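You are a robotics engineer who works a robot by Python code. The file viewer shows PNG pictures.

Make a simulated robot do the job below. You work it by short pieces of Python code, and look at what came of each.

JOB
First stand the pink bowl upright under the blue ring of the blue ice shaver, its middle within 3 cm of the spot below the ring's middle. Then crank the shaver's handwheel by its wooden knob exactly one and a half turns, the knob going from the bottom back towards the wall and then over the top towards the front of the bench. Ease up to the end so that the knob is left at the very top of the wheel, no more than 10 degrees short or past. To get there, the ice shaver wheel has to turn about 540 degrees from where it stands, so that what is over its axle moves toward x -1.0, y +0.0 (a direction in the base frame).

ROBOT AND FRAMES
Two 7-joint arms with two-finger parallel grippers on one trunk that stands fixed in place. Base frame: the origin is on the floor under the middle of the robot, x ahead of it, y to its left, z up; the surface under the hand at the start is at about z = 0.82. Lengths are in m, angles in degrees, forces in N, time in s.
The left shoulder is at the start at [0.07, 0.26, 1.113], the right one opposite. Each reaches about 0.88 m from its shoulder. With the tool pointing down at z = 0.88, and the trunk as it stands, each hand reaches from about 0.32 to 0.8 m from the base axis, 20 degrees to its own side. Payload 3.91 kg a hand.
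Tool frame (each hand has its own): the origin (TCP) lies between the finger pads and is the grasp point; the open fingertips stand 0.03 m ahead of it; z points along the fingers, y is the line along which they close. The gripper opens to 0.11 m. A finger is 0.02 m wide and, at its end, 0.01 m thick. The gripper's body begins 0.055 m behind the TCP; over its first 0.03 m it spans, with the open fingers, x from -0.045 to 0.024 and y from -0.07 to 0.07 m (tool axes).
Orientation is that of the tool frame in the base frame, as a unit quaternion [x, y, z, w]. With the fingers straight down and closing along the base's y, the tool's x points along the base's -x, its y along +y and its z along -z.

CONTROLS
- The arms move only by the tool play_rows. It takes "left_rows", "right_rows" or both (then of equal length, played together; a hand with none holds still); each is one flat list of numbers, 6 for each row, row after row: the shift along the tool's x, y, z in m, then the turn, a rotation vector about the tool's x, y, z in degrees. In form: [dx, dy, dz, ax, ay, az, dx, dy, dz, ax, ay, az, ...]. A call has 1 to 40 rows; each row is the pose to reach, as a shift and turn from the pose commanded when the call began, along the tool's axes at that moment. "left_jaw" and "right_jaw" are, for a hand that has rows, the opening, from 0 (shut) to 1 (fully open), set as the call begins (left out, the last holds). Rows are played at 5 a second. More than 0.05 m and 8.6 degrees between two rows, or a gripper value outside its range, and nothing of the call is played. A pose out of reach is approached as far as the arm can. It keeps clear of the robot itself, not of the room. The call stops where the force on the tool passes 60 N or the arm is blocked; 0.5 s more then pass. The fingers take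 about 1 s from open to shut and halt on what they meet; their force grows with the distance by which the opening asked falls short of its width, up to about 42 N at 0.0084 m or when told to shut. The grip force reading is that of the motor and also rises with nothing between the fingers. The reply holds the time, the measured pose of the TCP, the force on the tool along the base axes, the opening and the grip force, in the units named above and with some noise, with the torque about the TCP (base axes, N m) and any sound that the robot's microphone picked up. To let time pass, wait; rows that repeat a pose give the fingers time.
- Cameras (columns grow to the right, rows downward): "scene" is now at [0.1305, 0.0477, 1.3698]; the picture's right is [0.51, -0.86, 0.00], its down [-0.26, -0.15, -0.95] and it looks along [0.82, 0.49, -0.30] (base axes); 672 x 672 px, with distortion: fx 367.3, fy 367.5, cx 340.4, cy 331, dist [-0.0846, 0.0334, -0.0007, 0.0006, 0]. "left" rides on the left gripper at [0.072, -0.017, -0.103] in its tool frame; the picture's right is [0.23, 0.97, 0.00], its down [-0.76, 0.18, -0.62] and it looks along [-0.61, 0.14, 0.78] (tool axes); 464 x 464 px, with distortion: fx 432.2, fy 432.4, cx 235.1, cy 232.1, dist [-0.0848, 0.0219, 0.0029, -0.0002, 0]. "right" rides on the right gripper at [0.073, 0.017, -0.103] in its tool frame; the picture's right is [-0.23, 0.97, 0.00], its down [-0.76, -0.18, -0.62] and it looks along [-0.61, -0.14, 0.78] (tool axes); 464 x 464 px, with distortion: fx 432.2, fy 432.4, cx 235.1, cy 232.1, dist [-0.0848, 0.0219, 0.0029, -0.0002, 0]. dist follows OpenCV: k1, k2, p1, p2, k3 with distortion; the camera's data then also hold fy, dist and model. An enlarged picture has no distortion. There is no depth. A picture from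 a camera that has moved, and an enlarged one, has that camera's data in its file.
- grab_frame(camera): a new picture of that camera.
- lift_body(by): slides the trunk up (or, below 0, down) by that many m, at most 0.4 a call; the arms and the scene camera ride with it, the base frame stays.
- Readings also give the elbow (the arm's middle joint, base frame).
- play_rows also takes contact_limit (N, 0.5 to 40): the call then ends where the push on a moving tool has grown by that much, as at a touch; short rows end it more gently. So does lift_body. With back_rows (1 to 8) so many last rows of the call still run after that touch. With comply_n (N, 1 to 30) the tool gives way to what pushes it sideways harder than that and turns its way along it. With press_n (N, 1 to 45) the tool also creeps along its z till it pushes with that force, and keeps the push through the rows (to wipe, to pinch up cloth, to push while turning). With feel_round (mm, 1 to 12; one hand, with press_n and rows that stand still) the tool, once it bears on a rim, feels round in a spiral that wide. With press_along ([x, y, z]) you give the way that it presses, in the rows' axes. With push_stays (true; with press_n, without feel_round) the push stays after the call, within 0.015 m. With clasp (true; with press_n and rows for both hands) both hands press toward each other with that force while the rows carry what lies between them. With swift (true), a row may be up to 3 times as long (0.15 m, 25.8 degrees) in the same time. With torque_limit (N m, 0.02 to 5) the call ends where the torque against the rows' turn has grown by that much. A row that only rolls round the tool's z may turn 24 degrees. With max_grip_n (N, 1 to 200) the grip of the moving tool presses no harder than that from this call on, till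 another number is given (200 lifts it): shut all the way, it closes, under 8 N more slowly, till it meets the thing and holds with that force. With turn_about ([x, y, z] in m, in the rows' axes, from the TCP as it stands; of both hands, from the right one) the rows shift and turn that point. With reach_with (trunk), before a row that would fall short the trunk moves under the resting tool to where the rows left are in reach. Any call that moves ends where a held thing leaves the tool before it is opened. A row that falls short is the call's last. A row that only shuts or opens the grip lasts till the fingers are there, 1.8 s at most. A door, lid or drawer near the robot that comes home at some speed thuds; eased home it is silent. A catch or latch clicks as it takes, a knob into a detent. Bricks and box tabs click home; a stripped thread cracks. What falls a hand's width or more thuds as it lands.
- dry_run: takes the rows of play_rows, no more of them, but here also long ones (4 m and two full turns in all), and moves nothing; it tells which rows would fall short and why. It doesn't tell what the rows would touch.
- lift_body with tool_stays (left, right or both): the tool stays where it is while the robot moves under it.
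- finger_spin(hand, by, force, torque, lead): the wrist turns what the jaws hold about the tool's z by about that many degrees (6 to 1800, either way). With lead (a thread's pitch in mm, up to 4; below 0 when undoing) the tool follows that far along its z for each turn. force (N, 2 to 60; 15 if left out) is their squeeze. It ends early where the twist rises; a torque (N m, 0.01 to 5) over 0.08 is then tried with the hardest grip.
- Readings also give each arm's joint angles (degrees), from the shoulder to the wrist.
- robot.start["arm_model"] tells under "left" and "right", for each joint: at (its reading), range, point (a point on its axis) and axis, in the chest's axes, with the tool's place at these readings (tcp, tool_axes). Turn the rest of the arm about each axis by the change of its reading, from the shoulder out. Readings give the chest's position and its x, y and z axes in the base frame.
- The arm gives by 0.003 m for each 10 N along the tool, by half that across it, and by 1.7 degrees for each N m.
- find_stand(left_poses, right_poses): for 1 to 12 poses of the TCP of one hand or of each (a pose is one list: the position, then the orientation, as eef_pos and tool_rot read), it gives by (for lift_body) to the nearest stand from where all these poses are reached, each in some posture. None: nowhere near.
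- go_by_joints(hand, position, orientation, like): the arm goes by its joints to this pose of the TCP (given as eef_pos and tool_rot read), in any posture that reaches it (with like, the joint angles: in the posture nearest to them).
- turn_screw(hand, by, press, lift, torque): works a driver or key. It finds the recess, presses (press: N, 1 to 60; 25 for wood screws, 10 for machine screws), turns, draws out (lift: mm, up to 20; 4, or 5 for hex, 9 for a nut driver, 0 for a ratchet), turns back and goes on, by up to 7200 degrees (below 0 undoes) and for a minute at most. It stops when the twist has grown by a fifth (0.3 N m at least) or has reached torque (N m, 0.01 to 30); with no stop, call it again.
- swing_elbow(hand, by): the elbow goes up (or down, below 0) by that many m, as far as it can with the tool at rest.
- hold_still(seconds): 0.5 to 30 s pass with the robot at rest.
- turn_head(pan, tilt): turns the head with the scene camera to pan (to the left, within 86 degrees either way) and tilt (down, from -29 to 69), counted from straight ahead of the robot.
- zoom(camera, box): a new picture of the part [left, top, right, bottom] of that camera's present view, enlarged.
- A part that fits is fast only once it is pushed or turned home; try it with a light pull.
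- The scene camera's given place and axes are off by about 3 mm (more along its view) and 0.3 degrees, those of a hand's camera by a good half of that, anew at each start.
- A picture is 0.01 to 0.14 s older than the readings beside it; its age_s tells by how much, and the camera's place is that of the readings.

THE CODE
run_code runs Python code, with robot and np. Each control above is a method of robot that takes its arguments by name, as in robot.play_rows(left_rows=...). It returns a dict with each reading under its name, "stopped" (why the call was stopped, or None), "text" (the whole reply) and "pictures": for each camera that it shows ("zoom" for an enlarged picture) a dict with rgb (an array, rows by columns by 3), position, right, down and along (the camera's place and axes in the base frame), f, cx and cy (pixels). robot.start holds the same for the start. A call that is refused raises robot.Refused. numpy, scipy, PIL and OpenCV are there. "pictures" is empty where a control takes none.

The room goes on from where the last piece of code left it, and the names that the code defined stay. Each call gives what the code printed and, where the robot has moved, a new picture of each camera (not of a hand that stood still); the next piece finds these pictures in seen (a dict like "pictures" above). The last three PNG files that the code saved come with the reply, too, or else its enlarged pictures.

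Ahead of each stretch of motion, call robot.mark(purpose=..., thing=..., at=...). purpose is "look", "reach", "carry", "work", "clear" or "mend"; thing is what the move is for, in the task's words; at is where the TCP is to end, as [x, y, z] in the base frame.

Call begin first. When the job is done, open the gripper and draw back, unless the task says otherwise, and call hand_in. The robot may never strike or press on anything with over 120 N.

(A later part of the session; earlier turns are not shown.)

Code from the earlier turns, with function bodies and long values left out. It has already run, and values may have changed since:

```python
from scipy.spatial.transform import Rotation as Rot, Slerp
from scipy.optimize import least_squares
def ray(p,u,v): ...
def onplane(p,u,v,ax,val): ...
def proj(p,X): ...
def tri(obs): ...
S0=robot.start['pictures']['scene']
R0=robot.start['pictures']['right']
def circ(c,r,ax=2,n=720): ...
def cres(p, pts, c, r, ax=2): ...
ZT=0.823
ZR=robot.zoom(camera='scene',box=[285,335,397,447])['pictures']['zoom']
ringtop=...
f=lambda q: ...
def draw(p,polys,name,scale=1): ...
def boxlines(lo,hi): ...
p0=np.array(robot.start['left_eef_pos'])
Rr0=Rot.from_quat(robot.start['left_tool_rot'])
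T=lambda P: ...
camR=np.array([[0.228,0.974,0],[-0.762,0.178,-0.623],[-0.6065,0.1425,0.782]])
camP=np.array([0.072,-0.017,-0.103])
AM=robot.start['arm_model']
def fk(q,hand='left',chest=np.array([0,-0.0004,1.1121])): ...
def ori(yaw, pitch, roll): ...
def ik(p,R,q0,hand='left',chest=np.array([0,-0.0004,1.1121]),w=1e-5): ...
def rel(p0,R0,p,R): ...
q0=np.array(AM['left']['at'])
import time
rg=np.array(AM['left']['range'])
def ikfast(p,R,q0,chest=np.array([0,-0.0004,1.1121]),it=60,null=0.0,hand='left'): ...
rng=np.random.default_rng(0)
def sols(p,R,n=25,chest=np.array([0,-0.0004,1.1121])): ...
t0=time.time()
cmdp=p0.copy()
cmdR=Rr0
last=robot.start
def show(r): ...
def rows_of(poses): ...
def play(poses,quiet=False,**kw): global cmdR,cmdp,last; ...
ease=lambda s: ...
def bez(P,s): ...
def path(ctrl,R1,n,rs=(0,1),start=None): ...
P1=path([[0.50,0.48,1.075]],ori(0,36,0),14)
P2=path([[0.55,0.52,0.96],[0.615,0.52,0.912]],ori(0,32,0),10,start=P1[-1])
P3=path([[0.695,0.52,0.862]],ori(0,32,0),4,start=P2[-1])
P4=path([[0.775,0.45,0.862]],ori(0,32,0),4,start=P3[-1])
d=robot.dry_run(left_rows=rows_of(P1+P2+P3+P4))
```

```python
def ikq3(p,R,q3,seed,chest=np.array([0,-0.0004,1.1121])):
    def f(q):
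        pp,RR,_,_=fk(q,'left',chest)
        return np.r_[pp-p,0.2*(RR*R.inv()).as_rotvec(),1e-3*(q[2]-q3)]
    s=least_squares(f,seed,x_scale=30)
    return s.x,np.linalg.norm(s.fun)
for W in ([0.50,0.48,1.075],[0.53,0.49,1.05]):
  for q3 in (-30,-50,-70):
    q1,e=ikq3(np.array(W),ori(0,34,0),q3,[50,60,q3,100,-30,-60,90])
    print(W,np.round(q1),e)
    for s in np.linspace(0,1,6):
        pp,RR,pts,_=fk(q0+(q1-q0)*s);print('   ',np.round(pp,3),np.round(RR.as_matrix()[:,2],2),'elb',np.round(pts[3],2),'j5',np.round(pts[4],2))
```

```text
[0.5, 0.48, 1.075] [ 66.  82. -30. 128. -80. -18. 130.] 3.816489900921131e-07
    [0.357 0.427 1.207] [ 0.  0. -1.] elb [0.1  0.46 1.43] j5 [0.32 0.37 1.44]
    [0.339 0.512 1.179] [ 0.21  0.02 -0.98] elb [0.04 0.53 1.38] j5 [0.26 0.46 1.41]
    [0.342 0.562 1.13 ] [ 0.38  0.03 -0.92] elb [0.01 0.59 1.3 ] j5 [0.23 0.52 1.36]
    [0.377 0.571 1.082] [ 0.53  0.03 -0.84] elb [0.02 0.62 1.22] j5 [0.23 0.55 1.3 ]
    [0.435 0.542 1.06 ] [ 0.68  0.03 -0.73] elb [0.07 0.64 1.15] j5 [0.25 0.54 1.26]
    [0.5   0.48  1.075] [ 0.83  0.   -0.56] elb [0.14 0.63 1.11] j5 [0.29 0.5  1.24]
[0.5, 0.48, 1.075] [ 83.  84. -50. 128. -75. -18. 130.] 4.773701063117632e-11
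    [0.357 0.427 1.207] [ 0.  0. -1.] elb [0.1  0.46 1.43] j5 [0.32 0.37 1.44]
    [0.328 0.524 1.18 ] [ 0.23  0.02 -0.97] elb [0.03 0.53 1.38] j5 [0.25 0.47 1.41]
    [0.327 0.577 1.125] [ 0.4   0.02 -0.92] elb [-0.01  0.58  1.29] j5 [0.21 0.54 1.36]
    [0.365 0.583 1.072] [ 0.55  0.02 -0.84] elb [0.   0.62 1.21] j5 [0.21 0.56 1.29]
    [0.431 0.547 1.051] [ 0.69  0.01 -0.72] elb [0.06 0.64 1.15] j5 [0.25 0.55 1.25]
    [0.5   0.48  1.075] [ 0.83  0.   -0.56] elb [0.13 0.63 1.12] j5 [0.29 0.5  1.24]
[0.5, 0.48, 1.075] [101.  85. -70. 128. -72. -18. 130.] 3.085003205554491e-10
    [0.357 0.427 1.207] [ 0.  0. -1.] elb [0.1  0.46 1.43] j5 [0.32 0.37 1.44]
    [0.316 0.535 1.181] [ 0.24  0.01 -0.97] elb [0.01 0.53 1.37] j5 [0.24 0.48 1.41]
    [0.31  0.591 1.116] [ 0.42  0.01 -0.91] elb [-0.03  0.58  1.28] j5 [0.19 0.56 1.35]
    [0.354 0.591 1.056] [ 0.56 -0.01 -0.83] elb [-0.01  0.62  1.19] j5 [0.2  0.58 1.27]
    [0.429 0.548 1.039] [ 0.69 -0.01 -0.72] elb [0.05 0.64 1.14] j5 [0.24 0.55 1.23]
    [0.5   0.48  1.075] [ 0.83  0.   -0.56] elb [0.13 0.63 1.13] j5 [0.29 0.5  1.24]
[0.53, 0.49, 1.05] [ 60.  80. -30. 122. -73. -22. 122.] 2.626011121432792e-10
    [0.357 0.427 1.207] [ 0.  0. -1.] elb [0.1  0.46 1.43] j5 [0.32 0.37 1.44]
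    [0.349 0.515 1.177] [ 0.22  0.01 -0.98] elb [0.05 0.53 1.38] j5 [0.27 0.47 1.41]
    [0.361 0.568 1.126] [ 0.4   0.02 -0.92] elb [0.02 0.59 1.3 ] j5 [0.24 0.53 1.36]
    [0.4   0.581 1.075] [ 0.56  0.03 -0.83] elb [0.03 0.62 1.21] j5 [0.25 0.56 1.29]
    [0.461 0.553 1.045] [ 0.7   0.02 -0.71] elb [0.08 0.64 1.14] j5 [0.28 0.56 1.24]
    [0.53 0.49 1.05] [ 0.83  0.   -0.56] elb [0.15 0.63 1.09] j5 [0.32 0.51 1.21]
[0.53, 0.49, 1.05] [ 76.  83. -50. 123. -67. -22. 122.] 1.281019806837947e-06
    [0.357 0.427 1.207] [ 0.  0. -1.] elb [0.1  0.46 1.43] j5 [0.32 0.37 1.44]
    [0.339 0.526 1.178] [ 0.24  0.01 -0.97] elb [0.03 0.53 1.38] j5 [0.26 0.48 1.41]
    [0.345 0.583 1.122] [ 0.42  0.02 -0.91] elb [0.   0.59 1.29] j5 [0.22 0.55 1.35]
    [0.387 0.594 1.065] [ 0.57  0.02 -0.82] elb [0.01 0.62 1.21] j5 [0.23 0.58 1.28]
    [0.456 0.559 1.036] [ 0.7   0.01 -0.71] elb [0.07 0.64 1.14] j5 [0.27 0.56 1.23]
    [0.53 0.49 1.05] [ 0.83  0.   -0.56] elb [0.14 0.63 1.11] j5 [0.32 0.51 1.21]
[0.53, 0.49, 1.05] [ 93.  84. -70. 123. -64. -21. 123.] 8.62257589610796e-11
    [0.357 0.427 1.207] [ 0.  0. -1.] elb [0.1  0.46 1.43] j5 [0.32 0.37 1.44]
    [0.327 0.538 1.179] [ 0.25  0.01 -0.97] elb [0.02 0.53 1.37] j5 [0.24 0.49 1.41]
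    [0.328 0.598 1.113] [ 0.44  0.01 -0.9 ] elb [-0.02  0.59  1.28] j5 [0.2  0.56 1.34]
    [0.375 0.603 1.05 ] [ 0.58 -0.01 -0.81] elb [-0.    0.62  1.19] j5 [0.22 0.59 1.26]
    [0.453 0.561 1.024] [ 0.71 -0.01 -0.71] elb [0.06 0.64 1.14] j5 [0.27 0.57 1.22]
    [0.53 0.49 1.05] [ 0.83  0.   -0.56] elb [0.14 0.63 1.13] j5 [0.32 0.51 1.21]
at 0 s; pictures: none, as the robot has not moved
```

```python
W=np.array([0.53,0.50,1.05]);RW=ori(0,33,0)
q1,e=ikq3(W,RW,-15,[50,60,-15,100,-30,-60,90]);print(np.round(q1),e)
robot.mark(purpose='reach',thing='pink bowl',at=[0.695,0.52,0.862])
r=robot.go_by_joints(hand='left',position=[float(a) for a in W],orientation=[float(a) for a in RW.as_quat()],like=[float(a) for a in q1])
show(r);last=r;cmdp,cmdR=W.copy(),RW
print(np.array(r['left_eef_pos'])-W,(Rot.from_quat(r['left_tool_rot'])*RW.inv()).as_rotvec(degrees=True))
```

```text
[ 47.  79. -15. 121. -74. -23. 118.] 5.297443097789276e-11
t 3.0 stopped None
  left_eef_pos [0.5296, 0.5002, 1.0491]
  left_tool_rot [0.0, 0.879, 0.0, 0.477]
  left_ft_force [0.3, 0.0, 0.2]
  left_wrist_torque [-0.03, 0.0, 0.0]
  left_width 0.1102
  left_finger_force 0.0
  left_joint angles [46.2, 78.5, -14.4, 121.5, -73.9, -22.8, 118.6]
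  left_elbow [0.1491, 0.6291, 1.0765]
  chest position [-0.0001, -0.0003, 1.1118]
[-0.0004  0.0002 -0.0009] [0.    0.026 0.   ]
at 3 s; pictures: scene, left
```

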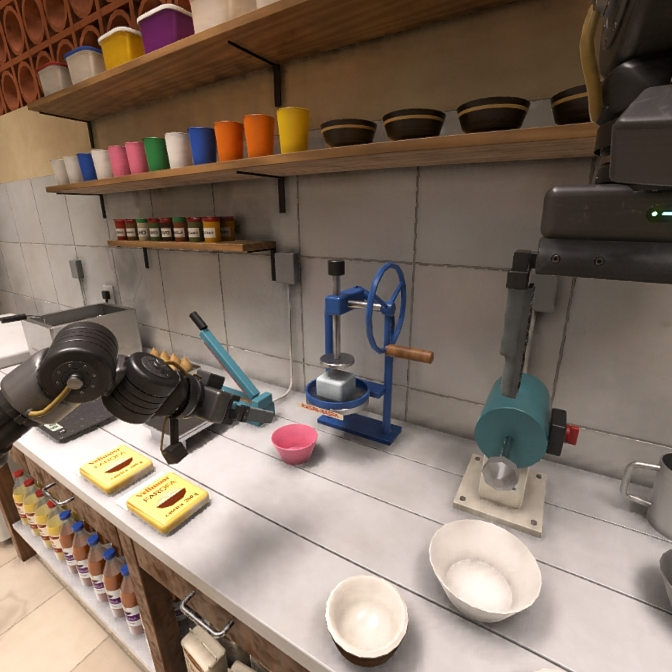

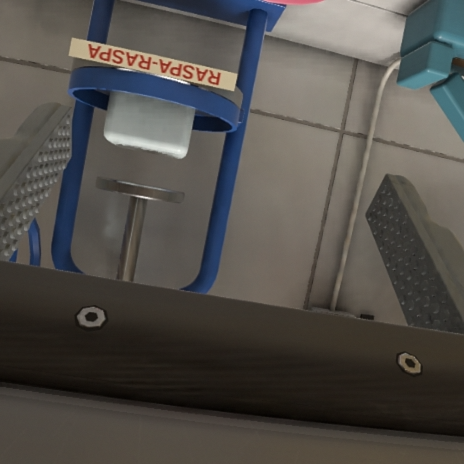

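```python
L1=seen['left'];S1=seen['scene']
ZL1=robot.zoom(camera='left',box=[55,10,265,220])['pictures']['zoom']
ZL2=robot.zoom(camera='left',box=[10,150,170,310])['pictures']['zoom']
ZG3=robot.zoom(camera='scene',box=[90,325,260,495])['pictures']['zoom']
pp=np.array(last['left_eef_pos']);RR=Rot.from_quat(last['left_tool_rot'])
T=lambda P: RR.apply(P)+pp
polys=[(T(P),(0,255,0)) for P in boxlines([-0.045,-0.07,-0.085],[0.024,0.07,-0.055])]
polys+=[(T(P@camR+camP),(255,0,0)) for P in boxlines([-0.013,-0.013,-0.025],[0.013,0.013,0])]
draw(ZG3,polys,'g.png',1.5)
draw(ZL1,[],'l1.png',2);draw(ZL2,[],'l2.png',2)
```

```text
at 3 s; pictures: g.png, l1.png, l2.png
```

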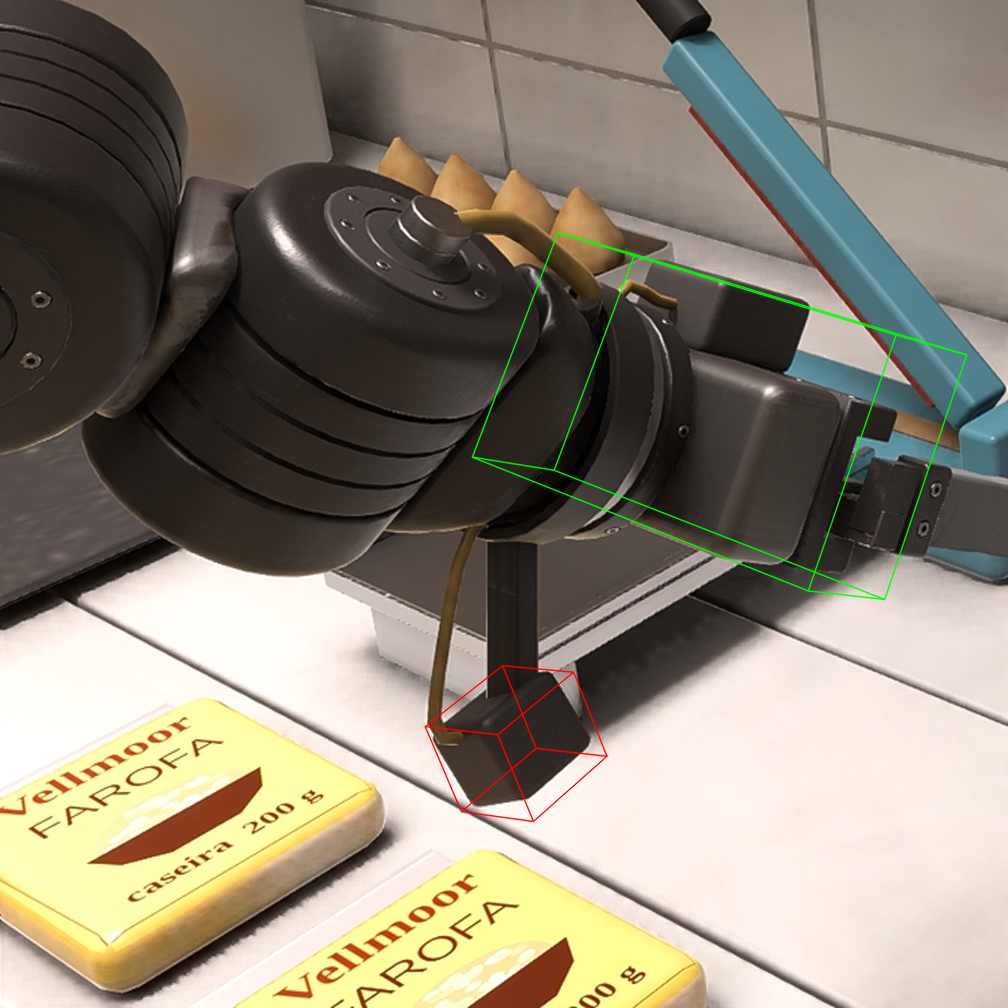

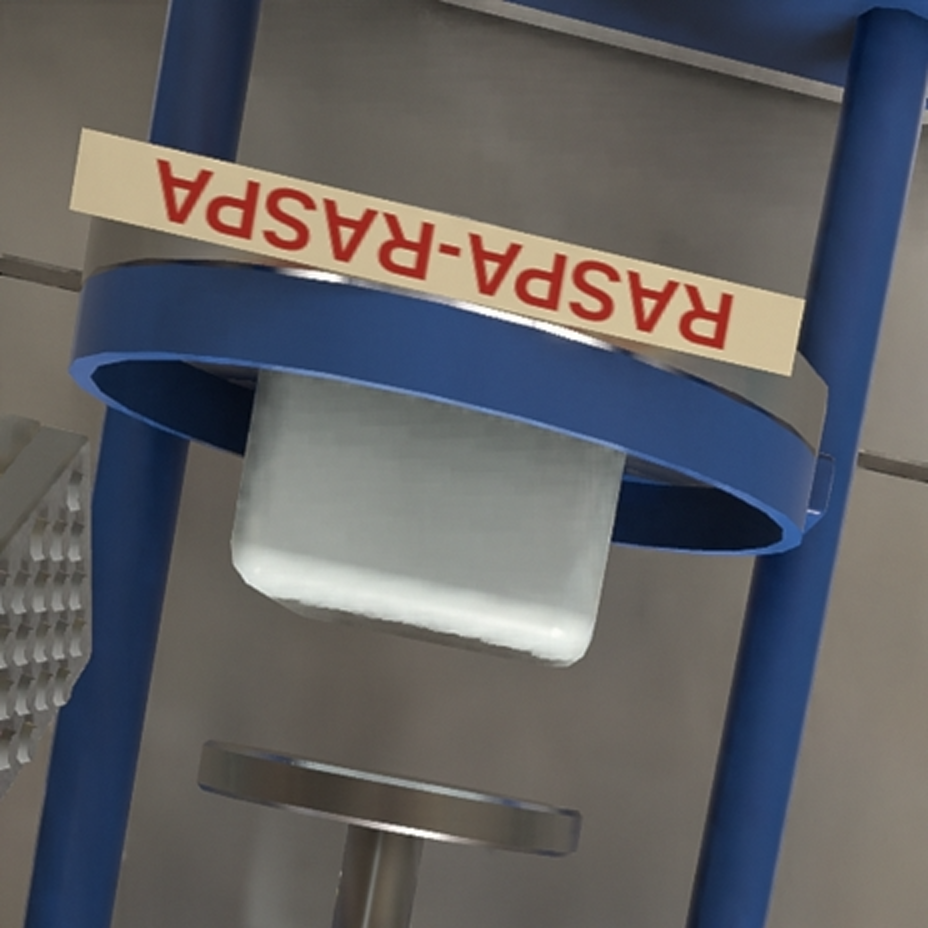

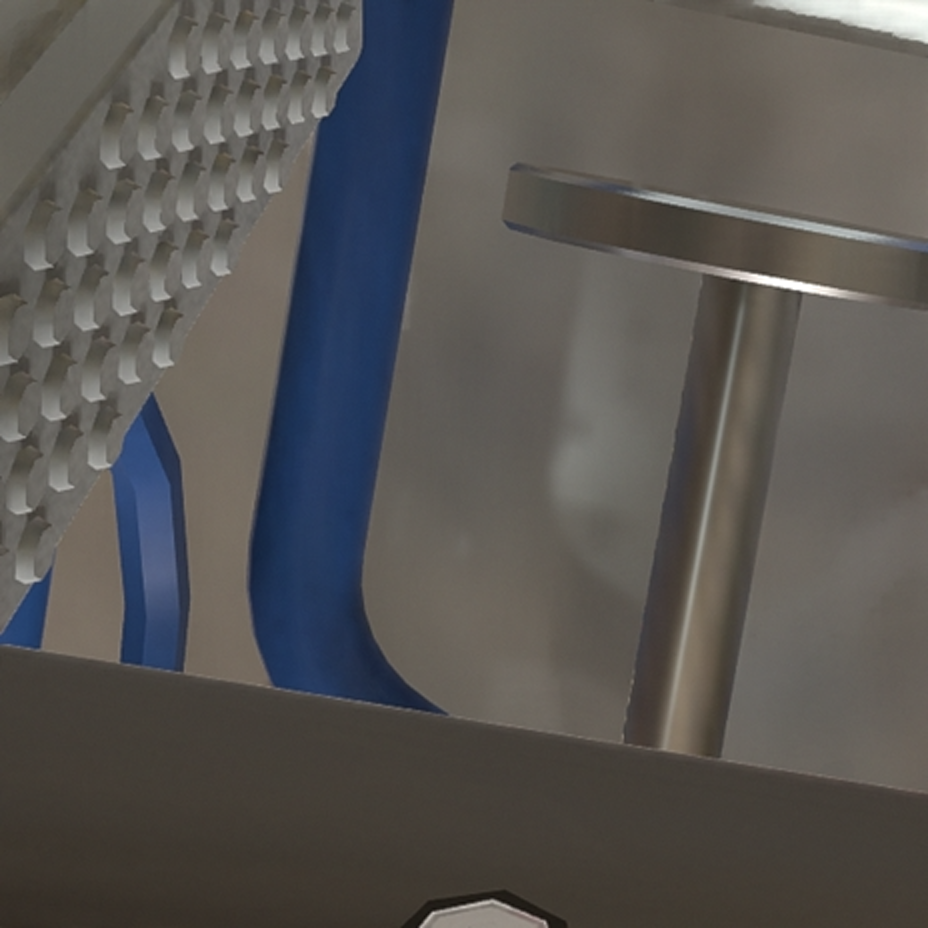

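```python
h=lambda u,v,s=2:((u+.5)/s-.5,(v+.5)/s-.5)
for a,b in [((77,399),(792,376)),((80,427),(805,300)),((351,479),(70,209)),((351,511),(82,128))]:
    print(tri([(ZR,*a),(ZL1,*h(*b))]))
print('spindle',tri([(ZR,314,137),(ZL1,*h(387,819))]))
ringL=[h(*a) for a in [(69,369),(100,353),(200,357),(300,370),(400,388),(500,412),(600,440),(700,473),(780,511),(802,536),(770,555),(680,555),(130,416),(220,448)]]
f=lambda q: cres(ZR,ringtop,q[:3],q[3])+[0.2*a for a in cres(ZL1,ringL,q[:3],q[3])]
s=least_squares(f,[0.8,0.45,0.986,0.076]); print('ring',s.x,np.abs(s.fun).max())
cam_c=np.array([[a,b,c] for a in(-.013,.013) for b in(-.013,.013) for c in(-.025,0)])@camR+camP
for th in (28,30,32,34):
  for hc in (0.036,0.039):
    R=ori(0,th,0);zc=0.017
    rc=0.036+0.019*hc/0.055;d=rc*0.345*np.tan(np.radians(th))
    tcp=np.array([0.797-d,0.45,ZT+hc])-R.apply([-0.01,0,zc])
    print(th,hc,'tcp',tcp,'cam low',round((R.apply(cam_c)+tcp)[:,2].min()-ZT,4),'box',(R.apply([[-0.045,0,-0.068],[-0.045,0,-0.10]])+tcp)[:,[0,2]].ravel(),'tip',round((R.apply([0.01,0,0.03])+tcp)[2]-ZT,4),'cable',(R.apply([-0.05,0,-0.145])+tcp)[[0,2]])
polys=[(T(P),(0,255,0)) for P in boxlines([-0.045,-0.022,-0.10],[-0.02,0.022,-0.07])]
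draw(ZG3,polys,'g.png',1.5)
```

```text
(array([0.7207, 0.5088, 0.9704]), [np.float64(0.00023613178868642026), np.float64(0.00023613178868686204)])
(array([0.722 , 0.5088, 0.9576]), [np.float64(0.0005226296643624301), np.float64(0.0005226296643624158)])
(array([0.7224, 0.3894, 0.9703]), [np.float64(0.0006271708629142582), np.float64(0.0006271708629140824)])
(array([0.7223, 0.3893, 0.9575]), [np.float64(0.0006383962116390996), np.float64(0.0006383962116394682)])
spindle (array([0.7982, 0.4492, 1.0613]), [np.float64(0.0017616979832181924), np.float64(0.0017616979832181924)])
ring [0.8002 0.4501 0.9857 0.0759] 0.0017081082235313183
28 0.036 tcp [0.7684 0.45   0.8582] cam low 0.0006 box [0.7295 0.9298 0.7012 0.9448] tip 0.0122 cable [0.6639 0.9704]
28 0.039 tcp [0.7682 0.45   0.8612] cam low 0.0036 box [0.7293 0.9328 0.7011 0.9478] tip 0.0152 cable [0.6637 0.9734]
30 0.036 tcp [0.7676 0.45   0.8588] cam low 0.0064 box [0.7312 0.9318 0.7035 0.9478] tip 0.0122 cable [0.6671 0.9746]
30 0.039 tcp [0.7674 0.45   0.8618] cam low 0.0094 box [0.731  0.9348 0.7033 0.9508] tip 0.0152 cable [0.6668 0.9776]
32 0.036 tcp [0.7668 0.45   0.8595] cam low 0.0123 box [0.733  0.9337 0.7059 0.9507] tip 0.0122 cable [0.6704 0.9788]
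32 0.039 tcp [0.7666 0.45   0.8625] cam low 0.0153 box [0.7328 0.9367 0.7057 0.9537] tip 0.0152 cable [0.6701 0.9818]
34 0.036 tcp [0.766  0.45   0.8602] cam low 0.0183 box [0.7348 0.9355 0.7083 0.9534] tip 0.0121 cable [0.6738 0.9828]
34 0.039 tcp [0.7658 0.45   0.8632] cam low 0.0213 box [0.7346 0.9385 0.7081 0.9564] tip 0.0151 cable [0.6736 0.9858]
at 3 s; pictures: g.png
```

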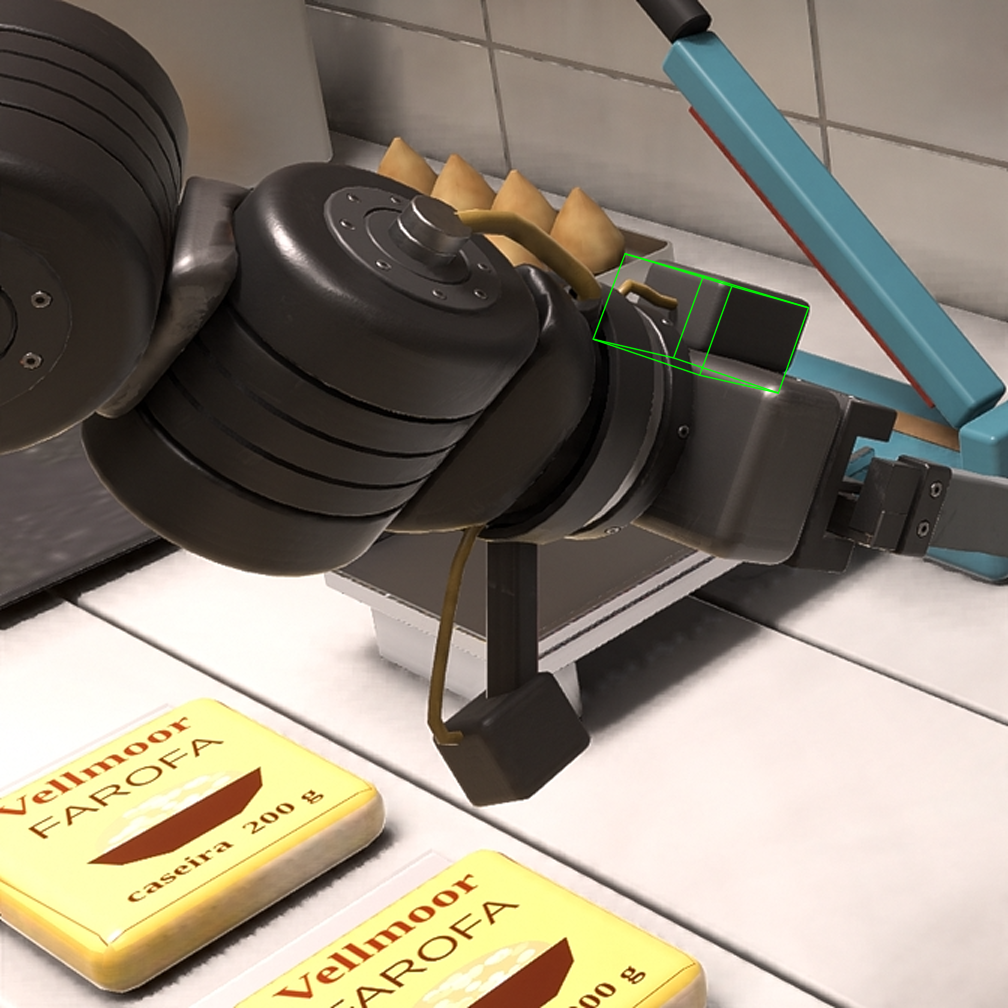

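```python
RG=ori(0,32,0)
G=np.array([0.688,0.520,0.860])
P2=path([[0.56,0.52,0.93],[0.632,0.52,0.885]],RG,10)
P3=path([G],RG,4,start=P2[-1])
P4=path([[0.77,0.45,0.862]],RG,4,start=P3[-1])
d=robot.dry_run(left_rows=rows_of(P2+P3+P4));print(d['text'])
if 'every row is in reach' in d['text']:
    r=play(P2)
```

```text
every row is in reach
t 5.3 stopped None
  left_eef_pos [0.6321, 0.5211, 0.8857]
  left_tool_rot [0.0, 0.875, 0.0, 0.484]
  left_ft_force [0.4, -1.4, 0.3]
  left_wrist_torque [-0.01, 0.0, 0.02]
  left_width 0.1102
  left_finger_force 0.1
  left_joint angles [29.6, 63.3, -19.9, 97.5, -41.3, -29.0, 81.9]
  left_elbow [0.1838, 0.5924, 0.9688]
  chest position [-0.0, -0.0003, 1.1118]
["left joints allow a turn about the tool's z of: [260.0, -120.0]"]
  err [0.0001 0.0011 0.0007] [0.     0.1023 0.    ]
at 5 s; pictures: scene, left
```

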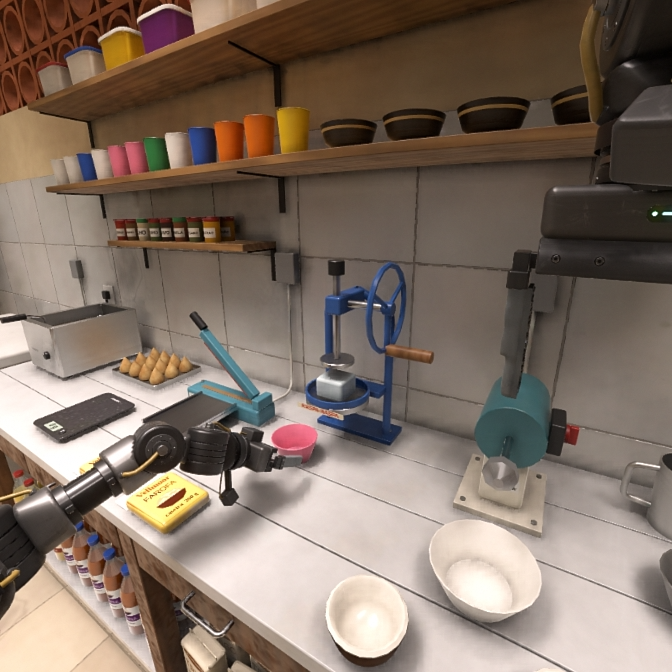

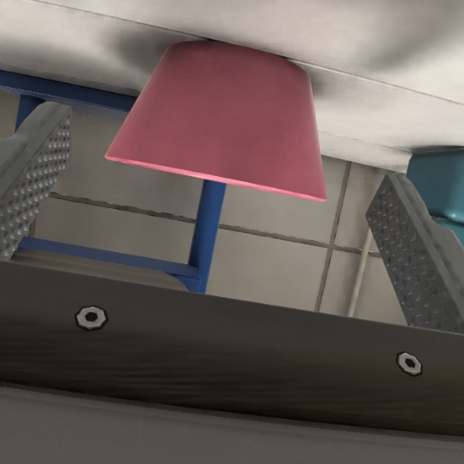

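```python
L2=seen['left']
print(L2['position'])
a=onplane(L2,104.5,157,0,0.7165);b=onplane(L2,326.5,200,0,0.7165);print(a,b)
o,da=ray(L2,104.5,157);_,db=ray(L2,326.5,200)
az=[np.arctan2(d[1],d[0]) for d in (da,db)];m=np.mean(az);hw=(az[1]-az[0])/2
for x in (0.714,0.7165,0.719):
    D=(x-o[0])/np.cos(m);print(x,o[1]+D*np.sin(m),D*np.sin(hw))
print('foot',onplane(L2,245,46,0,0.680))
pp=np.array(last['left_eef_pos']);RR=Rot.from_quat(last['left_tool_rot'])
T=lambda P: RR.apply(P)+pp
polys=[(circ([0.7165,0.5197,0.878],0.055),(0,255,0)),(circ([0.7165,0.5197,0.823],0.036),(0,255,0))]
for sg in (-1,1): polys+=[(T(np.array([[-.01,sg*.055,-.03],[-.01,sg*.055,.03],[.01,sg*.055,.03],[.01,sg*.055,-.03]])),(255,255,0))]
draw(L2,polys,'l.png',2)
```

```text
[0.5063 0.504  0.8792]
[0.7165 0.4662 0.8768] [0.7165 0.5767 0.8764]
0.714 0.5201496746905313 0.05262530637751317
0.7165 0.5203440617233975 0.05325873567912023
0.719 0.5205384487562639 0.053892164980727256
foot [0.68   0.5184 0.8236]
at 5 s; pictures: l.png
```

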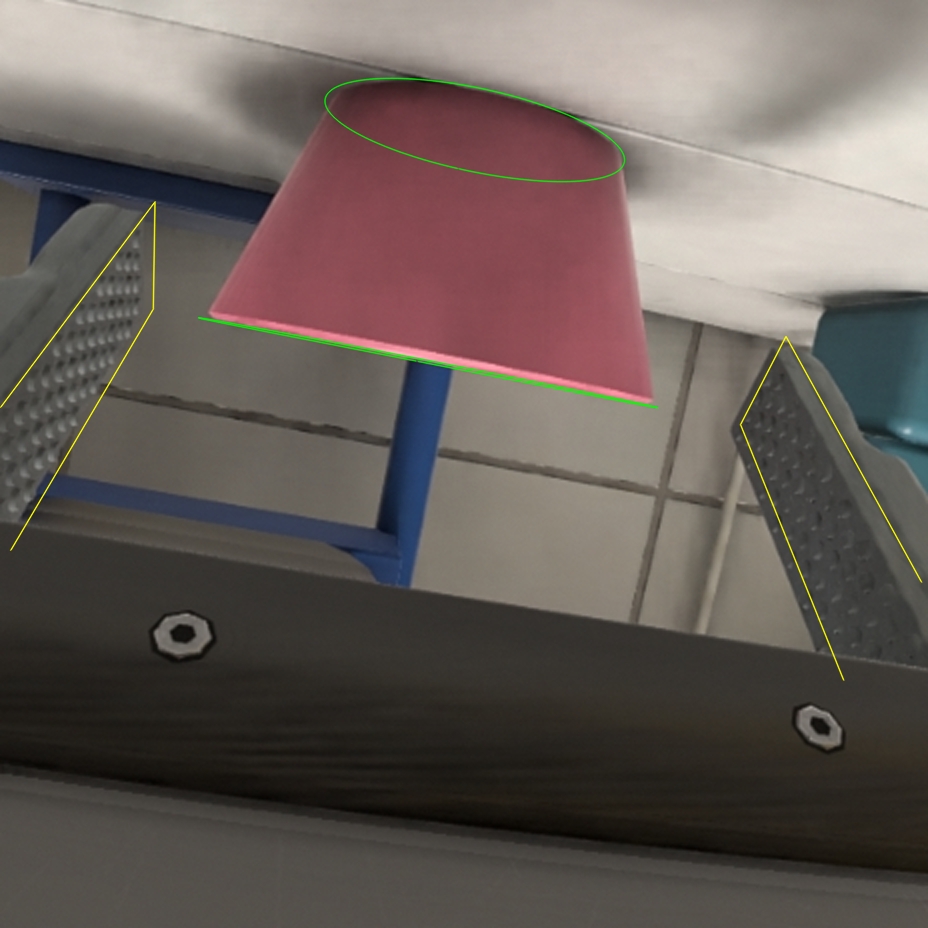

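```python
G=np.array([0.689,0.521,0.860])
r=play(path([[0.655,0.521,0.868],G],RG,7))
if r['stopped'] is None and np.linalg.norm(r['left_ft_force'])<4:
    r=play([(G,RG)]*2,left_jaw=0.0,max_grip_n=12)
```

```text
t 7.1 stopped None
  left_eef_pos [0.6887, 0.5217, 0.86]
  left_tool_rot [0.0, 0.875, 0.0, 0.484]
  left_ft_force [0.4, -0.3, -0.3]
  left_wrist_torque [0.02, -0.01, 0.0]
  left_width 0.1102
  left_finger_force 0.0
  left_joint angles [37.5, 54.6, -24.1, 83.1, -38.6, -27.5, 70.9]
  left_elbow [0.2328, 0.5606, 0.9477]
  chest position [-0.0001, -0.0003, 1.1118]
["left joints allow a turn about the tool's z of: [270.0, -360.0]"]
  err [-0.0003  0.0007  0.    ] [0.     0.1023 0.    ]
t 8.8 stopped None
  left_eef_pos [0.6889, 0.5215, 0.8601]
  left_tool_rot [-0.001, 0.875, 0.0, 0.484]
  left_ft_force [0.5, -0.3, 1.0]
  left_mean force [0.18, 0.01, 0.41]
  left_wrist_torque [-0.01, -0.01, -0.01]
  left_width 0.0941
  left_finger_force 8.0
  left_joint angles [37.5, 54.5, -24.1, 83.0, -38.7, -27.5, 70.9]
  left_elbow [0.2328, 0.5606, 0.9477]
  chest position [-0.0, -0.0004, 1.1118]
["left joints allow a turn about the tool's z of: [270.0, -360.0]"]
  err [-0.0001  0.0005  0.0001] [-0.0556  0.1023  0.1002]
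at 9 s; pictures: scene, left
```

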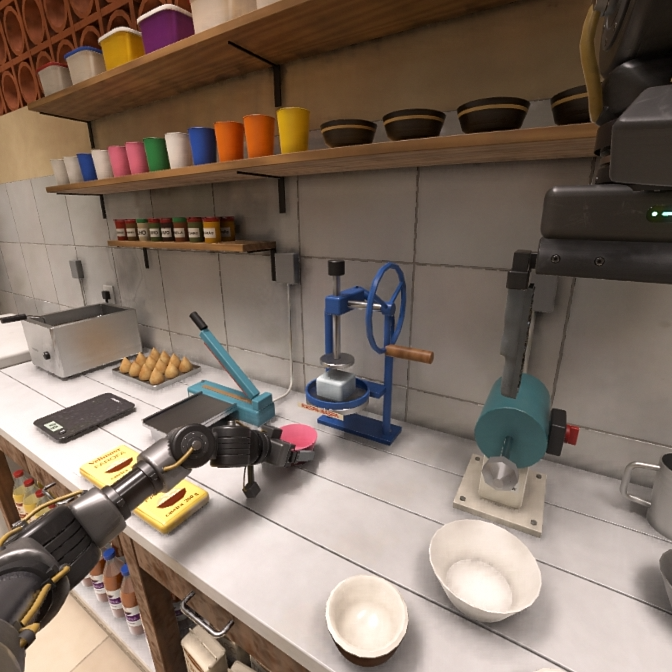

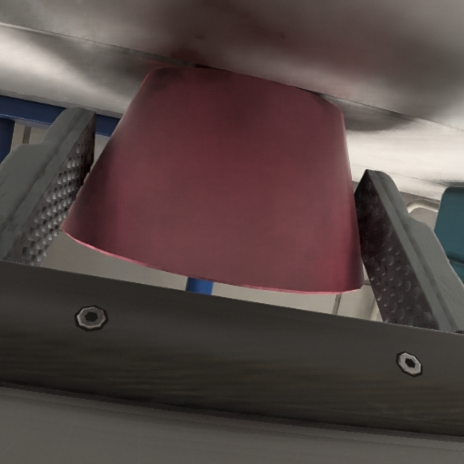

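```python
D=np.array([0.769,0.449,0.860])
robot.mark(purpose='carry',thing='pink bowl',at=[float(a) for a in D])
P=path([G+[0,0,0.020],D+[-0.006,0.004,0.010],D],RG,12)
for p,R in P:
    b=R.apply([[-0.045,0,-0.068],[-0.045,0,-0.10]])+p
    print(p,'box front',b[0,[0,2]],'z at label',round(b[0,2]+max(0,b[0,0]-0.722)*np.tan(np.radians(32)),4))
r=play(P)
L3=robot.grab_frame(camera='left')['pictures']['left']
ZC=robot.zoom(camera='scene',box=[262,370,412,520])['pictures']['zoom']
polys=[(circ([0.798,0.449,0.877],0.054),(0,255,0)),(circ([0.798,0.449,0.823],0.036),(0,255,0))]
draw(L3,polys,'l.png',1.5);draw(ZC,polys,'s.png',1)
```

```text
[0.6891 0.5209 0.8611] box front [0.6553 0.9353] z at label 0.9353
[0.6902 0.5199 0.864 ] box front [0.6563 0.9382] z at label 0.9382
[0.6939 0.5165 0.8673] box front [0.6601 0.9415] z at label 0.9415
[0.7014 0.5096 0.87  ] box front [0.6676 0.9442] z at label 0.9442
[0.7129 0.4992 0.8714] box front [0.679  0.9456] z at label 0.9456
[0.7268 0.4865 0.8713] box front [0.6929 0.9454] z at label 0.9454
[0.7409 0.4737 0.8697] box front [0.7071 0.9439] z at label 0.9439
[0.7531 0.4627 0.8673] box front [0.7193 0.9415] z at label 0.9415
[0.7617 0.4551 0.8646] box front [0.7279 0.9388] z at label 0.9425
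[0.7666 0.4509 0.8622] box front [0.7328 0.9364] z at label 0.9431
[0.7686 0.4493 0.8606] box front [0.7347 0.9348] z at label 0.9428
[0.769 0.449 0.86 ] box front [0.7352 0.9342] z at label 0.9424
t 11.6 stopped None
  left_eef_pos [0.7686, 0.4487, 0.8584]
  left_tool_rot [0.0, 0.875, -0.001, 0.484]
  left_ft_force [-0.4, -0.8, 1.0]
  left_wrist_torque [-0.05, -0.03, 0.0]
  left_width 0.0939
  left_finger_force 7.4
  left_joint angles [49.7, 41.4, -31.7, 70.5, -35.0, -32.8, 64.2]
  left_elbow [0.3105, 0.5, 0.9445]
  chest position [-0.0, -0.0004, 1.1124]
["left joints allow a turn about the tool's z of: [300.0, -340.0]"]
  err [-0.0004 -0.0003 -0.0016] [-0.1002  0.1023 -0.0556]
at 12 s; pictures: scene, left, l.png, s.png
```

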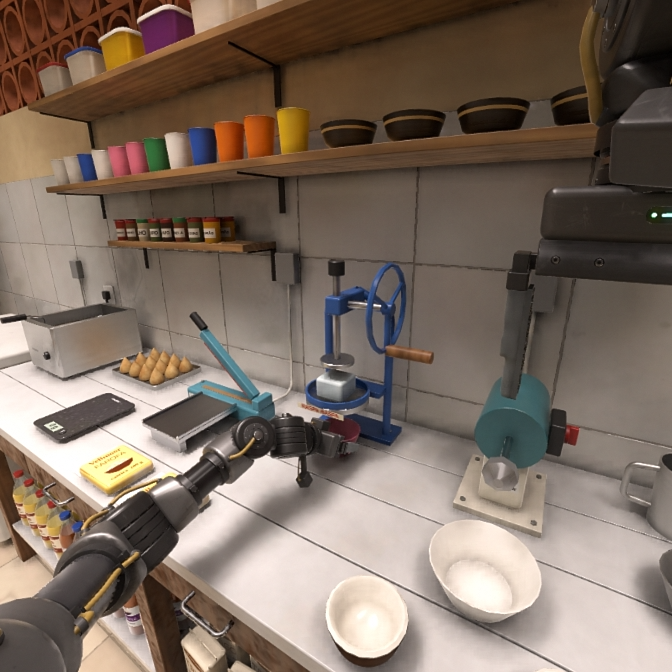

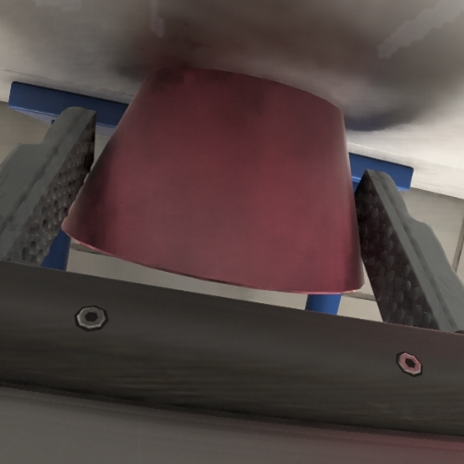

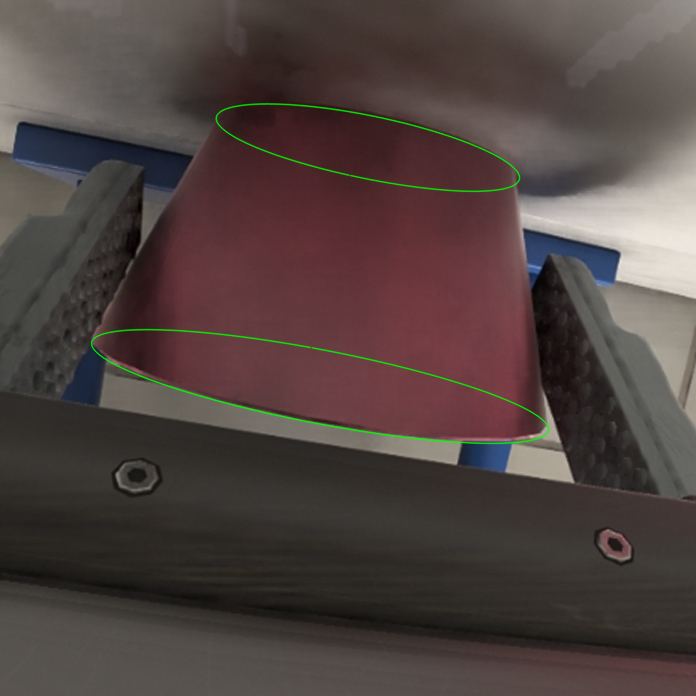

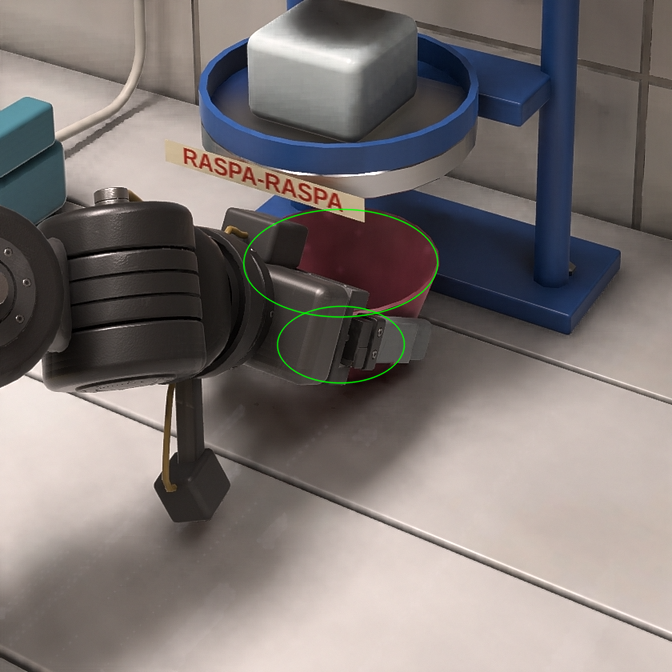

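```python
print('grinder plate',[onplane(S0,u,v,2,ZT)[:2] for u,v in [(453,505),(541,537)]])
print('grinder tip',tri([(S0,500,473),(R0,344,232)]))
yg=tri([(S0,500,473),(R0,344,232)])[0][1]
print('grinder top',onplane(S0,512,404,1,yg),onplane(S0,522,374,1,yg),onplane(S0,510,438,1,yg))
print('shelf',onplane(S0,420,166,0,0.993))
print('bench edge',onplane(S0,200,587,2,ZT))
C=np.array([0.7985,0.265,1.1925]);RK=0.09
def kpos(a,C=C,RK=RK): a=np.radians(a);return C+RK*np.array([np.sin(a),0,-np.cos(a)])
def sim(poses,q,every=1):
    for i,(p,R) in enumerate(poses):
        q,e=ikfast(p,R,q);pts=fk(q)[2]
        if i%every==0 or i==len(poses)-1: print(i,np.round(p,3),np.round(q),'elb',np.round(pts[3],2),'j5',np.round(pts[4],2),round(e,4))
    return q
RC=ori(10,10,-90)
PRE=kpos(0)-0.075*RC.as_matrix()[:,2]
PA=path([[0.60,0.449,0.862],[0.60,0.46,0.90],[0.62,0.26,1.12],PRE],RC,24,rs=(0.3,0.95))
PB=path([kpos(0)],RC,3,start=PA[-1])
PCi=[(kpos(a),RC) for a in range(30,361,30)]
sim(PA+PB+PCi,np.array(last['left_joint angles']))
print(robot.dry_run(left_rows=rows_of(PA+PB+PCi))['text'])
```

```text
grinder plate [array([0.7469, 0.1494]), array([ 0.7451, -0.0119])]
grinder tip (array([0.6312, 0.0685, 1.0122]), [np.float64(0.0011784635936361782), np.float64(0.001178463593636237)])
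grinder top [0.6052 0.0685 1.1398] [0.7887 0.0685 1.1116] [0.7419 0.0685 1.0091]
shelf [0.993  0.3468 1.4844]
bench edge [0.3684 0.444  0.823 ]
0 [0.766 0.449 0.86 ] [ 49.  42. -31.  71. -35. -33.  65.] elb [0.31 0.5  0.94] j5 [0.54 0.49 0.98] 0.0
1 [0.756 0.449 0.86 ] [ 48.  43. -31.  74. -36. -34.  66.] elb [0.3  0.51 0.94] j5 [0.53 0.49 0.98] 0.0
2 [0.742 0.449 0.861] [ 46.  45. -30.  78. -37. -35.  68.] elb [0.29 0.51 0.94] j5 [0.52 0.49 0.98] 0.0
3 [0.724 0.449 0.862] [ 43.  47. -29.  83. -38. -36.  71.] elb [0.28 0.52 0.93] j5 [0.5  0.49 0.98] 0.0
4 [0.705 0.449 0.864] [ 41.  49. -28.  88. -39. -37.  74.] elb [0.26 0.53 0.93] j5 [0.48 0.49 0.99] 0.0
5 [0.686 0.448 0.868] [ 38.  51. -26.  93. -41. -39.  77.] elb [0.25 0.54 0.93] j5 [0.47 0.49 0.99] 0.0
6 [0.668 0.445 0.875] [ 37.  53. -25.  98. -42. -40.  81.] elb [0.23 0.55 0.94] j5 [0.45 0.49 1.  ] 0.0
7 [0.652 0.441 0.884] [ 36.  55. -24. 102. -45. -41.  85.] elb [0.23 0.56 0.94] j5 [0.44 0.49 1.01] 0.0
8 [0.64  0.434 0.897] [ 35.  56. -22. 106. -47. -42.  91.] elb [0.22 0.57 0.95] j5 [0.43 0.49 1.02] 0.0
9 [0.631 0.424 0.914] [ 35.  56. -21. 110. -50. -44.  99.] elb [0.22 0.57 0.95] j5 [0.42 0.48 1.04] 0.0
10 [0.625 0.41  0.934] [ 36.  55. -20. 113. -54. -46. 109.] elb [0.23 0.56 0.95] j5 [0.41 0.47 1.05] 0.0
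11 [0.623 0.394 0.956] [ 39.  54. -19. 116. -58. -48. 120.] elb [0.24 0.56 0.95] j5 [0.41 0.46 1.07] 0.0
12 [0.625 0.374 0.981] [ 43.  51. -19. 118. -64. -52. 132.] elb [0.26 0.55 0.95] j5 [0.41 0.44 1.09] 0.0001
13 [0.63  0.354 1.007] [ 48.  48. -21. 119. -70. -55. 146.] elb [0.28 0.53 0.96] j5 [0.42 0.42 1.11] 0.0001
14 [0.637 0.333 1.032] [ 54.  44. -23. 119. -76. -60. 160.] elb [0.31 0.51 0.97] j5 [0.43 0.39 1.13] 0.0
15 [0.647 0.313 1.055] [ 57.  38. -21. 118. -83. -65. 172.] elb [0.34 0.48 0.97] j5 [0.44 0.37 1.15] 0.0004
16 [0.659 0.294 1.075] [ 56.  30. -15. 116. -83. -71. 172.] elb [0.36 0.44 0.95] j5 [0.45 0.35 1.15] 0.0044
17 [0.671 0.279 1.091] [ 56.  22. -10. 113. -83. -78. 172.] elb [0.38 0.4  0.94] j5 [0.47 0.34 1.15] 0.0024
18 [0.684 0.268 1.103] [ 58.  23. -15. 111. -72. -80. 172.] elb [0.38 0.4  0.95] j5 [0.48 0.32 1.15] 0.0
19 [0.697 0.26  1.11 ] [ 61.  27. -26. 109. -55. -80. 172.] elb [0.38 0.42 0.97] j5 [0.49 0.31 1.15] 0.0
20 [0.709 0.256 1.114] [ 64.  29. -33. 107. -44. -80. 172.] elb [0.39 0.43 0.98] j5 [0.5  0.3  1.14] 0.0
21 [0.718 0.253 1.115] [ 66.  30. -38. 105. -37. -79. 172.] elb [0.39 0.43 0.99] j5 [0.5  0.29 1.14] 0.0
22 [0.724 0.252 1.116] [ 67.  31. -41. 104. -34. -78. 172.] elb [0.39 0.43 1.  ] j5 [0.51 0.29 1.14] 0.0
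23 [0.726 0.252 1.116] [ 67.  31. -41. 103. -33. -78. 172.] elb [0.39 0.43 1.  ] j5 [0.51 0.29 1.14] 0.0001
24 [0.745 0.255 1.112] [ 70.  32. -48.  99. -29. -74. 172.] elb [0.39 0.44 1.02] j5 [0.53 0.29 1.14] 0.0
25 [0.78  0.262 1.106] [ 75.  32. -56.  91. -22. -68. 171.] elb [0.4  0.44 1.04] j5 [0.55 0.29 1.13] 0.0001
26 [0.798 0.265 1.102] [ 76.  32. -59.  86. -19. -64. 170.] elb [0.4  0.44 1.05] j5 [0.57 0.29 1.13] 0.0
27 [0.844 0.265 1.115] [ 80.  27. -61.  73. -16. -57. 167.] elb [0.42 0.41 1.07] j5 [0.6  0.29 1.14] 0.0001
28 [0.876 0.265 1.148] [ 85.  22. -61.  60. -17. -50. 165.] elb [0.43 0.38 1.1 ] j5 [0.63 0.28 1.17] 0.0
29 [0.888 0.265 1.192] [ 91.  18. -58.  51. -20. -48. 163.] elb [0.44 0.35 1.13] j5 [0.64 0.28 1.22] 0.0
30 [0.876 0.265 1.237] [ 94.  18. -55.  51. -25. -50. 163.] elb [0.44 0.35 1.16] j5 [0.63 0.28 1.26] 0.0
31 [0.844 0.265 1.27 ] [ 95.  20. -50.  59. -33. -57. 166.] elb [0.43 0.37 1.16] j5 [0.6  0.29 1.3 ] 0.0
32 [0.798 0.265 1.282] [ 92.  22. -41.  71. -45. -66. 172.] elb [0.43 0.38 1.15] j5 [0.57 0.3  1.31] 0.0
33 [0.754 0.265 1.27 ] [ 83.  19. -24.  84. -57. -78. 171.] elb [0.43 0.37 1.1 ] j5 [0.54 0.3  1.3 ] 0.0
34 [0.721 0.265 1.237] [ 74.  14. -11.  95. -66. -87. 170.] elb [0.43 0.35 1.04] j5 [0.52 0.31 1.26] 0.0
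35 [0.708 0.265 1.192] [ 68.  16. -11. 101. -66. -87. 172.] elb [0.42 0.36 1.  ] j5 [0.5  0.31 1.22] 0.0
36 [0.721 0.265 1.148] [ 66.  26. -29. 103. -46. -80. 172.] elb [0.4  0.41 1.  ] j5 [0.51 0.3  1.17] 0.0
37 [0.754 0.265 1.115] [ 71.  33. -48.  97. -28. -72. 172.] elb [0.39 0.45 1.02] j5 [0.53 0.3  1.14] 0.0
38 [0.798 0.265 1.102] [ 76.  32. -59.  86. -19. -64. 170.] elb [0.4  0.44 1.05] j5 [0.57 0.29 1.13] 0.0
left hand would fall short: row 17 (row 17: joint 5, 7 at its end (1 is at the shoulder); short by 0.016 m and 4.0 degrees; another posture of the arm reaches the last pose; with reach_with the robot looks for a place from which the rows are in reach)
at 12 s; pictures: scene
```

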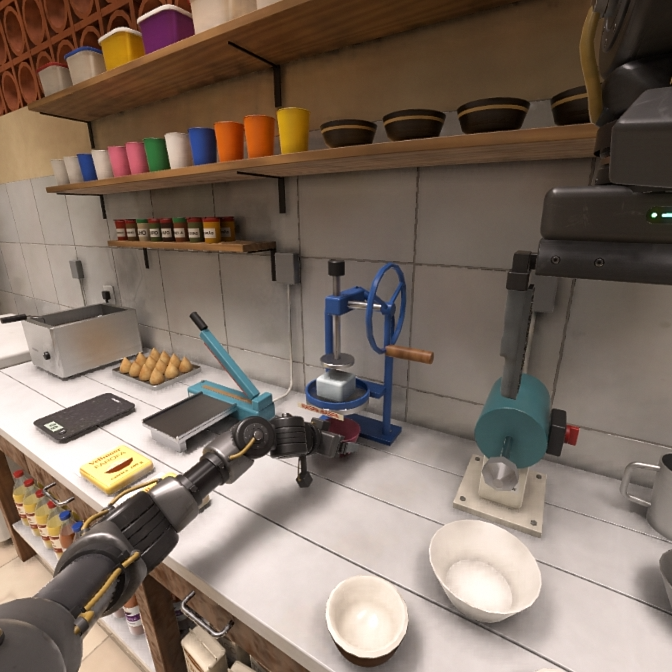

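```python
def oriC(yaw,pitch,roll=-90): return Rot.from_euler('y',pitch,degrees=True)*ori(yaw,0,roll)
def sim2(poses,q,chest=np.array([0,-0.0004,1.1121])):
    Q=[];E=[];EL=[]
    for p,R in poses:
        q,e=ikfast(p,R,q,chest);Q.append(q);E.append(e);EL.append(fk(q,'left',chest)[2][3:5].ravel())
    return np.array(Q),np.array(E),np.array(EL)
for yaw,pitch,roll in [(6,0,-90),(10,0,-90),(6,-10,-90),(10,-10,-90),(10,-15,-90),(28,10,90),(28,0,90)]:
    RC=oriC(yaw,pitch,roll)
    PRE=kpos(0)-0.075*RC.as_matrix()[:,2]
    PA=path([[0.60,0.449,0.862],[0.62,0.46,0.90],PRE-0.08*RC.as_matrix()[:,2],PRE],RC,24,rs=(0.3,1))
    PB=path([kpos(0)],RC,3,start=PA[-1])
    PCi=[(kpos(a),RC) for a in range(30,541,30)]
    Q,E,EL=sim2(PA+PB+PCi,np.array(last['left_joint angles']))
    print(yaw,pitch,roll,'err',round(E.max(),4),'\n  way',np.round(Q[:27].min(0)),np.round(Q[:27].max(0)),EL[EL[:27,2].argmin()],'\n  crank',np.round(Q[26:].min(0)),np.round(Q[26:].max(0)),EL[26+EL[26:,2].argmin()],'j5',EL[29,3:])
    print('  ',robot.dry_run(left_rows=rows_of(PA+PB+PCi[:12]))['text'])
```

```text
6 0 -90 err 0.0001 
  way [ 36.  24. -44.  71. -57. -67.  65.] [ 59.  55. -18. 117.  25. -33. 137.] [0.3314 0.4501 0.9136 0.4597 0.3471 1.0801] 
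  crank [ 59.  14. -49.  57. -15. -75. 125.] [ 83.  33. -23. 108.  13. -42. 141.] [0.3854 0.3932 0.9486 0.5594 0.2752 1.0515] j5 [0.6387 0.2694 1.1509]
   every row is in reach
10 0 -90 err 0.0001 
  way [ 36.  26. -63.  71. -56. -71.  65.] [ 65.  55. -19. 117.  39. -33. 134.] [0.3249 0.4605 0.9153 0.452  0.3536 1.0801] 
  crank [ 64.  15. -66.  56. -15. -78. 129.] [ 87.  37. -33. 108.  21. -45. 150.] [0.3923 0.4051 0.9741 0.5629 0.2649 1.0517] j5 [0.6408 0.2582 1.1517]
   every row is in reach
6 -10 -90 err 0.0001 
  way [ 34.  10. -31.  71. -47. -56.  65.] [ 49.  55. -16. 117.  26. -33. 116.] [0.331  0.332  0.8462 0.4871 0.2423 0.9956] 
  crank [ 47.   5. -25.  57.  10. -62.  95.] [ 73.  16. -17. 108.  26. -27. 108.] [0.3587 0.344  0.8806 0.5215 0.2489 1.0194] j5 [0.6405 0.2461 1.113 ]
   every row is in reach
10 -10 -90 err 0.0001 
  way [ 34.   9. -31.  71. -46. -59.  65.] [ 50.  55. -16. 117.  37. -33. 113.] [0.3285 0.3506 0.8495 0.4742 0.2414 0.9965] 
  crank [ 49.   4. -31.  55.  17. -62.  86.] [ 74.  16. -20. 107.  42. -28. 109.] [0.3662 0.3437 0.8902 0.525  0.229  1.0184] j5 [0.643  0.2274 1.1127]
   every row is in reach
10 -15 -90 err 0.0001 
  way [ 33.   5. -31.  71. -45. -53.  65.] [ 49.  55. -16. 117.  31. -28. 107.] [0.3141 0.3263 0.8292 0.4732 0.24   0.9776] 
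  crank [ 45.   2. -22.  54.  18. -53.  81.] [ 72.   9. -15. 106.  36. -19. 101.] [0.3562 0.3058 0.8671 0.5246 0.2219 1.0062] j5 [0.6447 0.2226 1.0999]
   every row is in reach
28 10 90 err 0.0001 
  way [  37.    5. -136.   71.  -82.  -59.   65.] [124.  54. -25. 112. -35. -33. 138.] [0.2619 0.5341 0.9335 0.4862 0.4935 0.9865] 
  crank [ 109.   -5. -140.   20.  -78.  -44.   57.] [ 136.   11. -130.   93.  -46.  -13.  105.] [0.4316 0.2037 1.2133 0.6563 0.15   1.2509] j5 [0.6563 0.1508 1.2516]
   every row is in reach
28 0 90 err 0.0001 
  way [  37.   -2. -147.   71.  -83.  -62.   65.] [123.  54. -25. 112. -35. -33. 151.] [0.2618 0.5341 0.9334 0.4862 0.4935 0.9864] 
  crank [ 111.   -3. -147.   32.  -80.  -50.   72.] [ 136.    7. -138.   95.  -43.  -24.  120.] [0.4304 0.2196 1.2245 0.6546 0.1523 1.2255] j5 [0.6546 0.1521 1.2253]
   every row is in reach
at 12 s; pictures: scene
```

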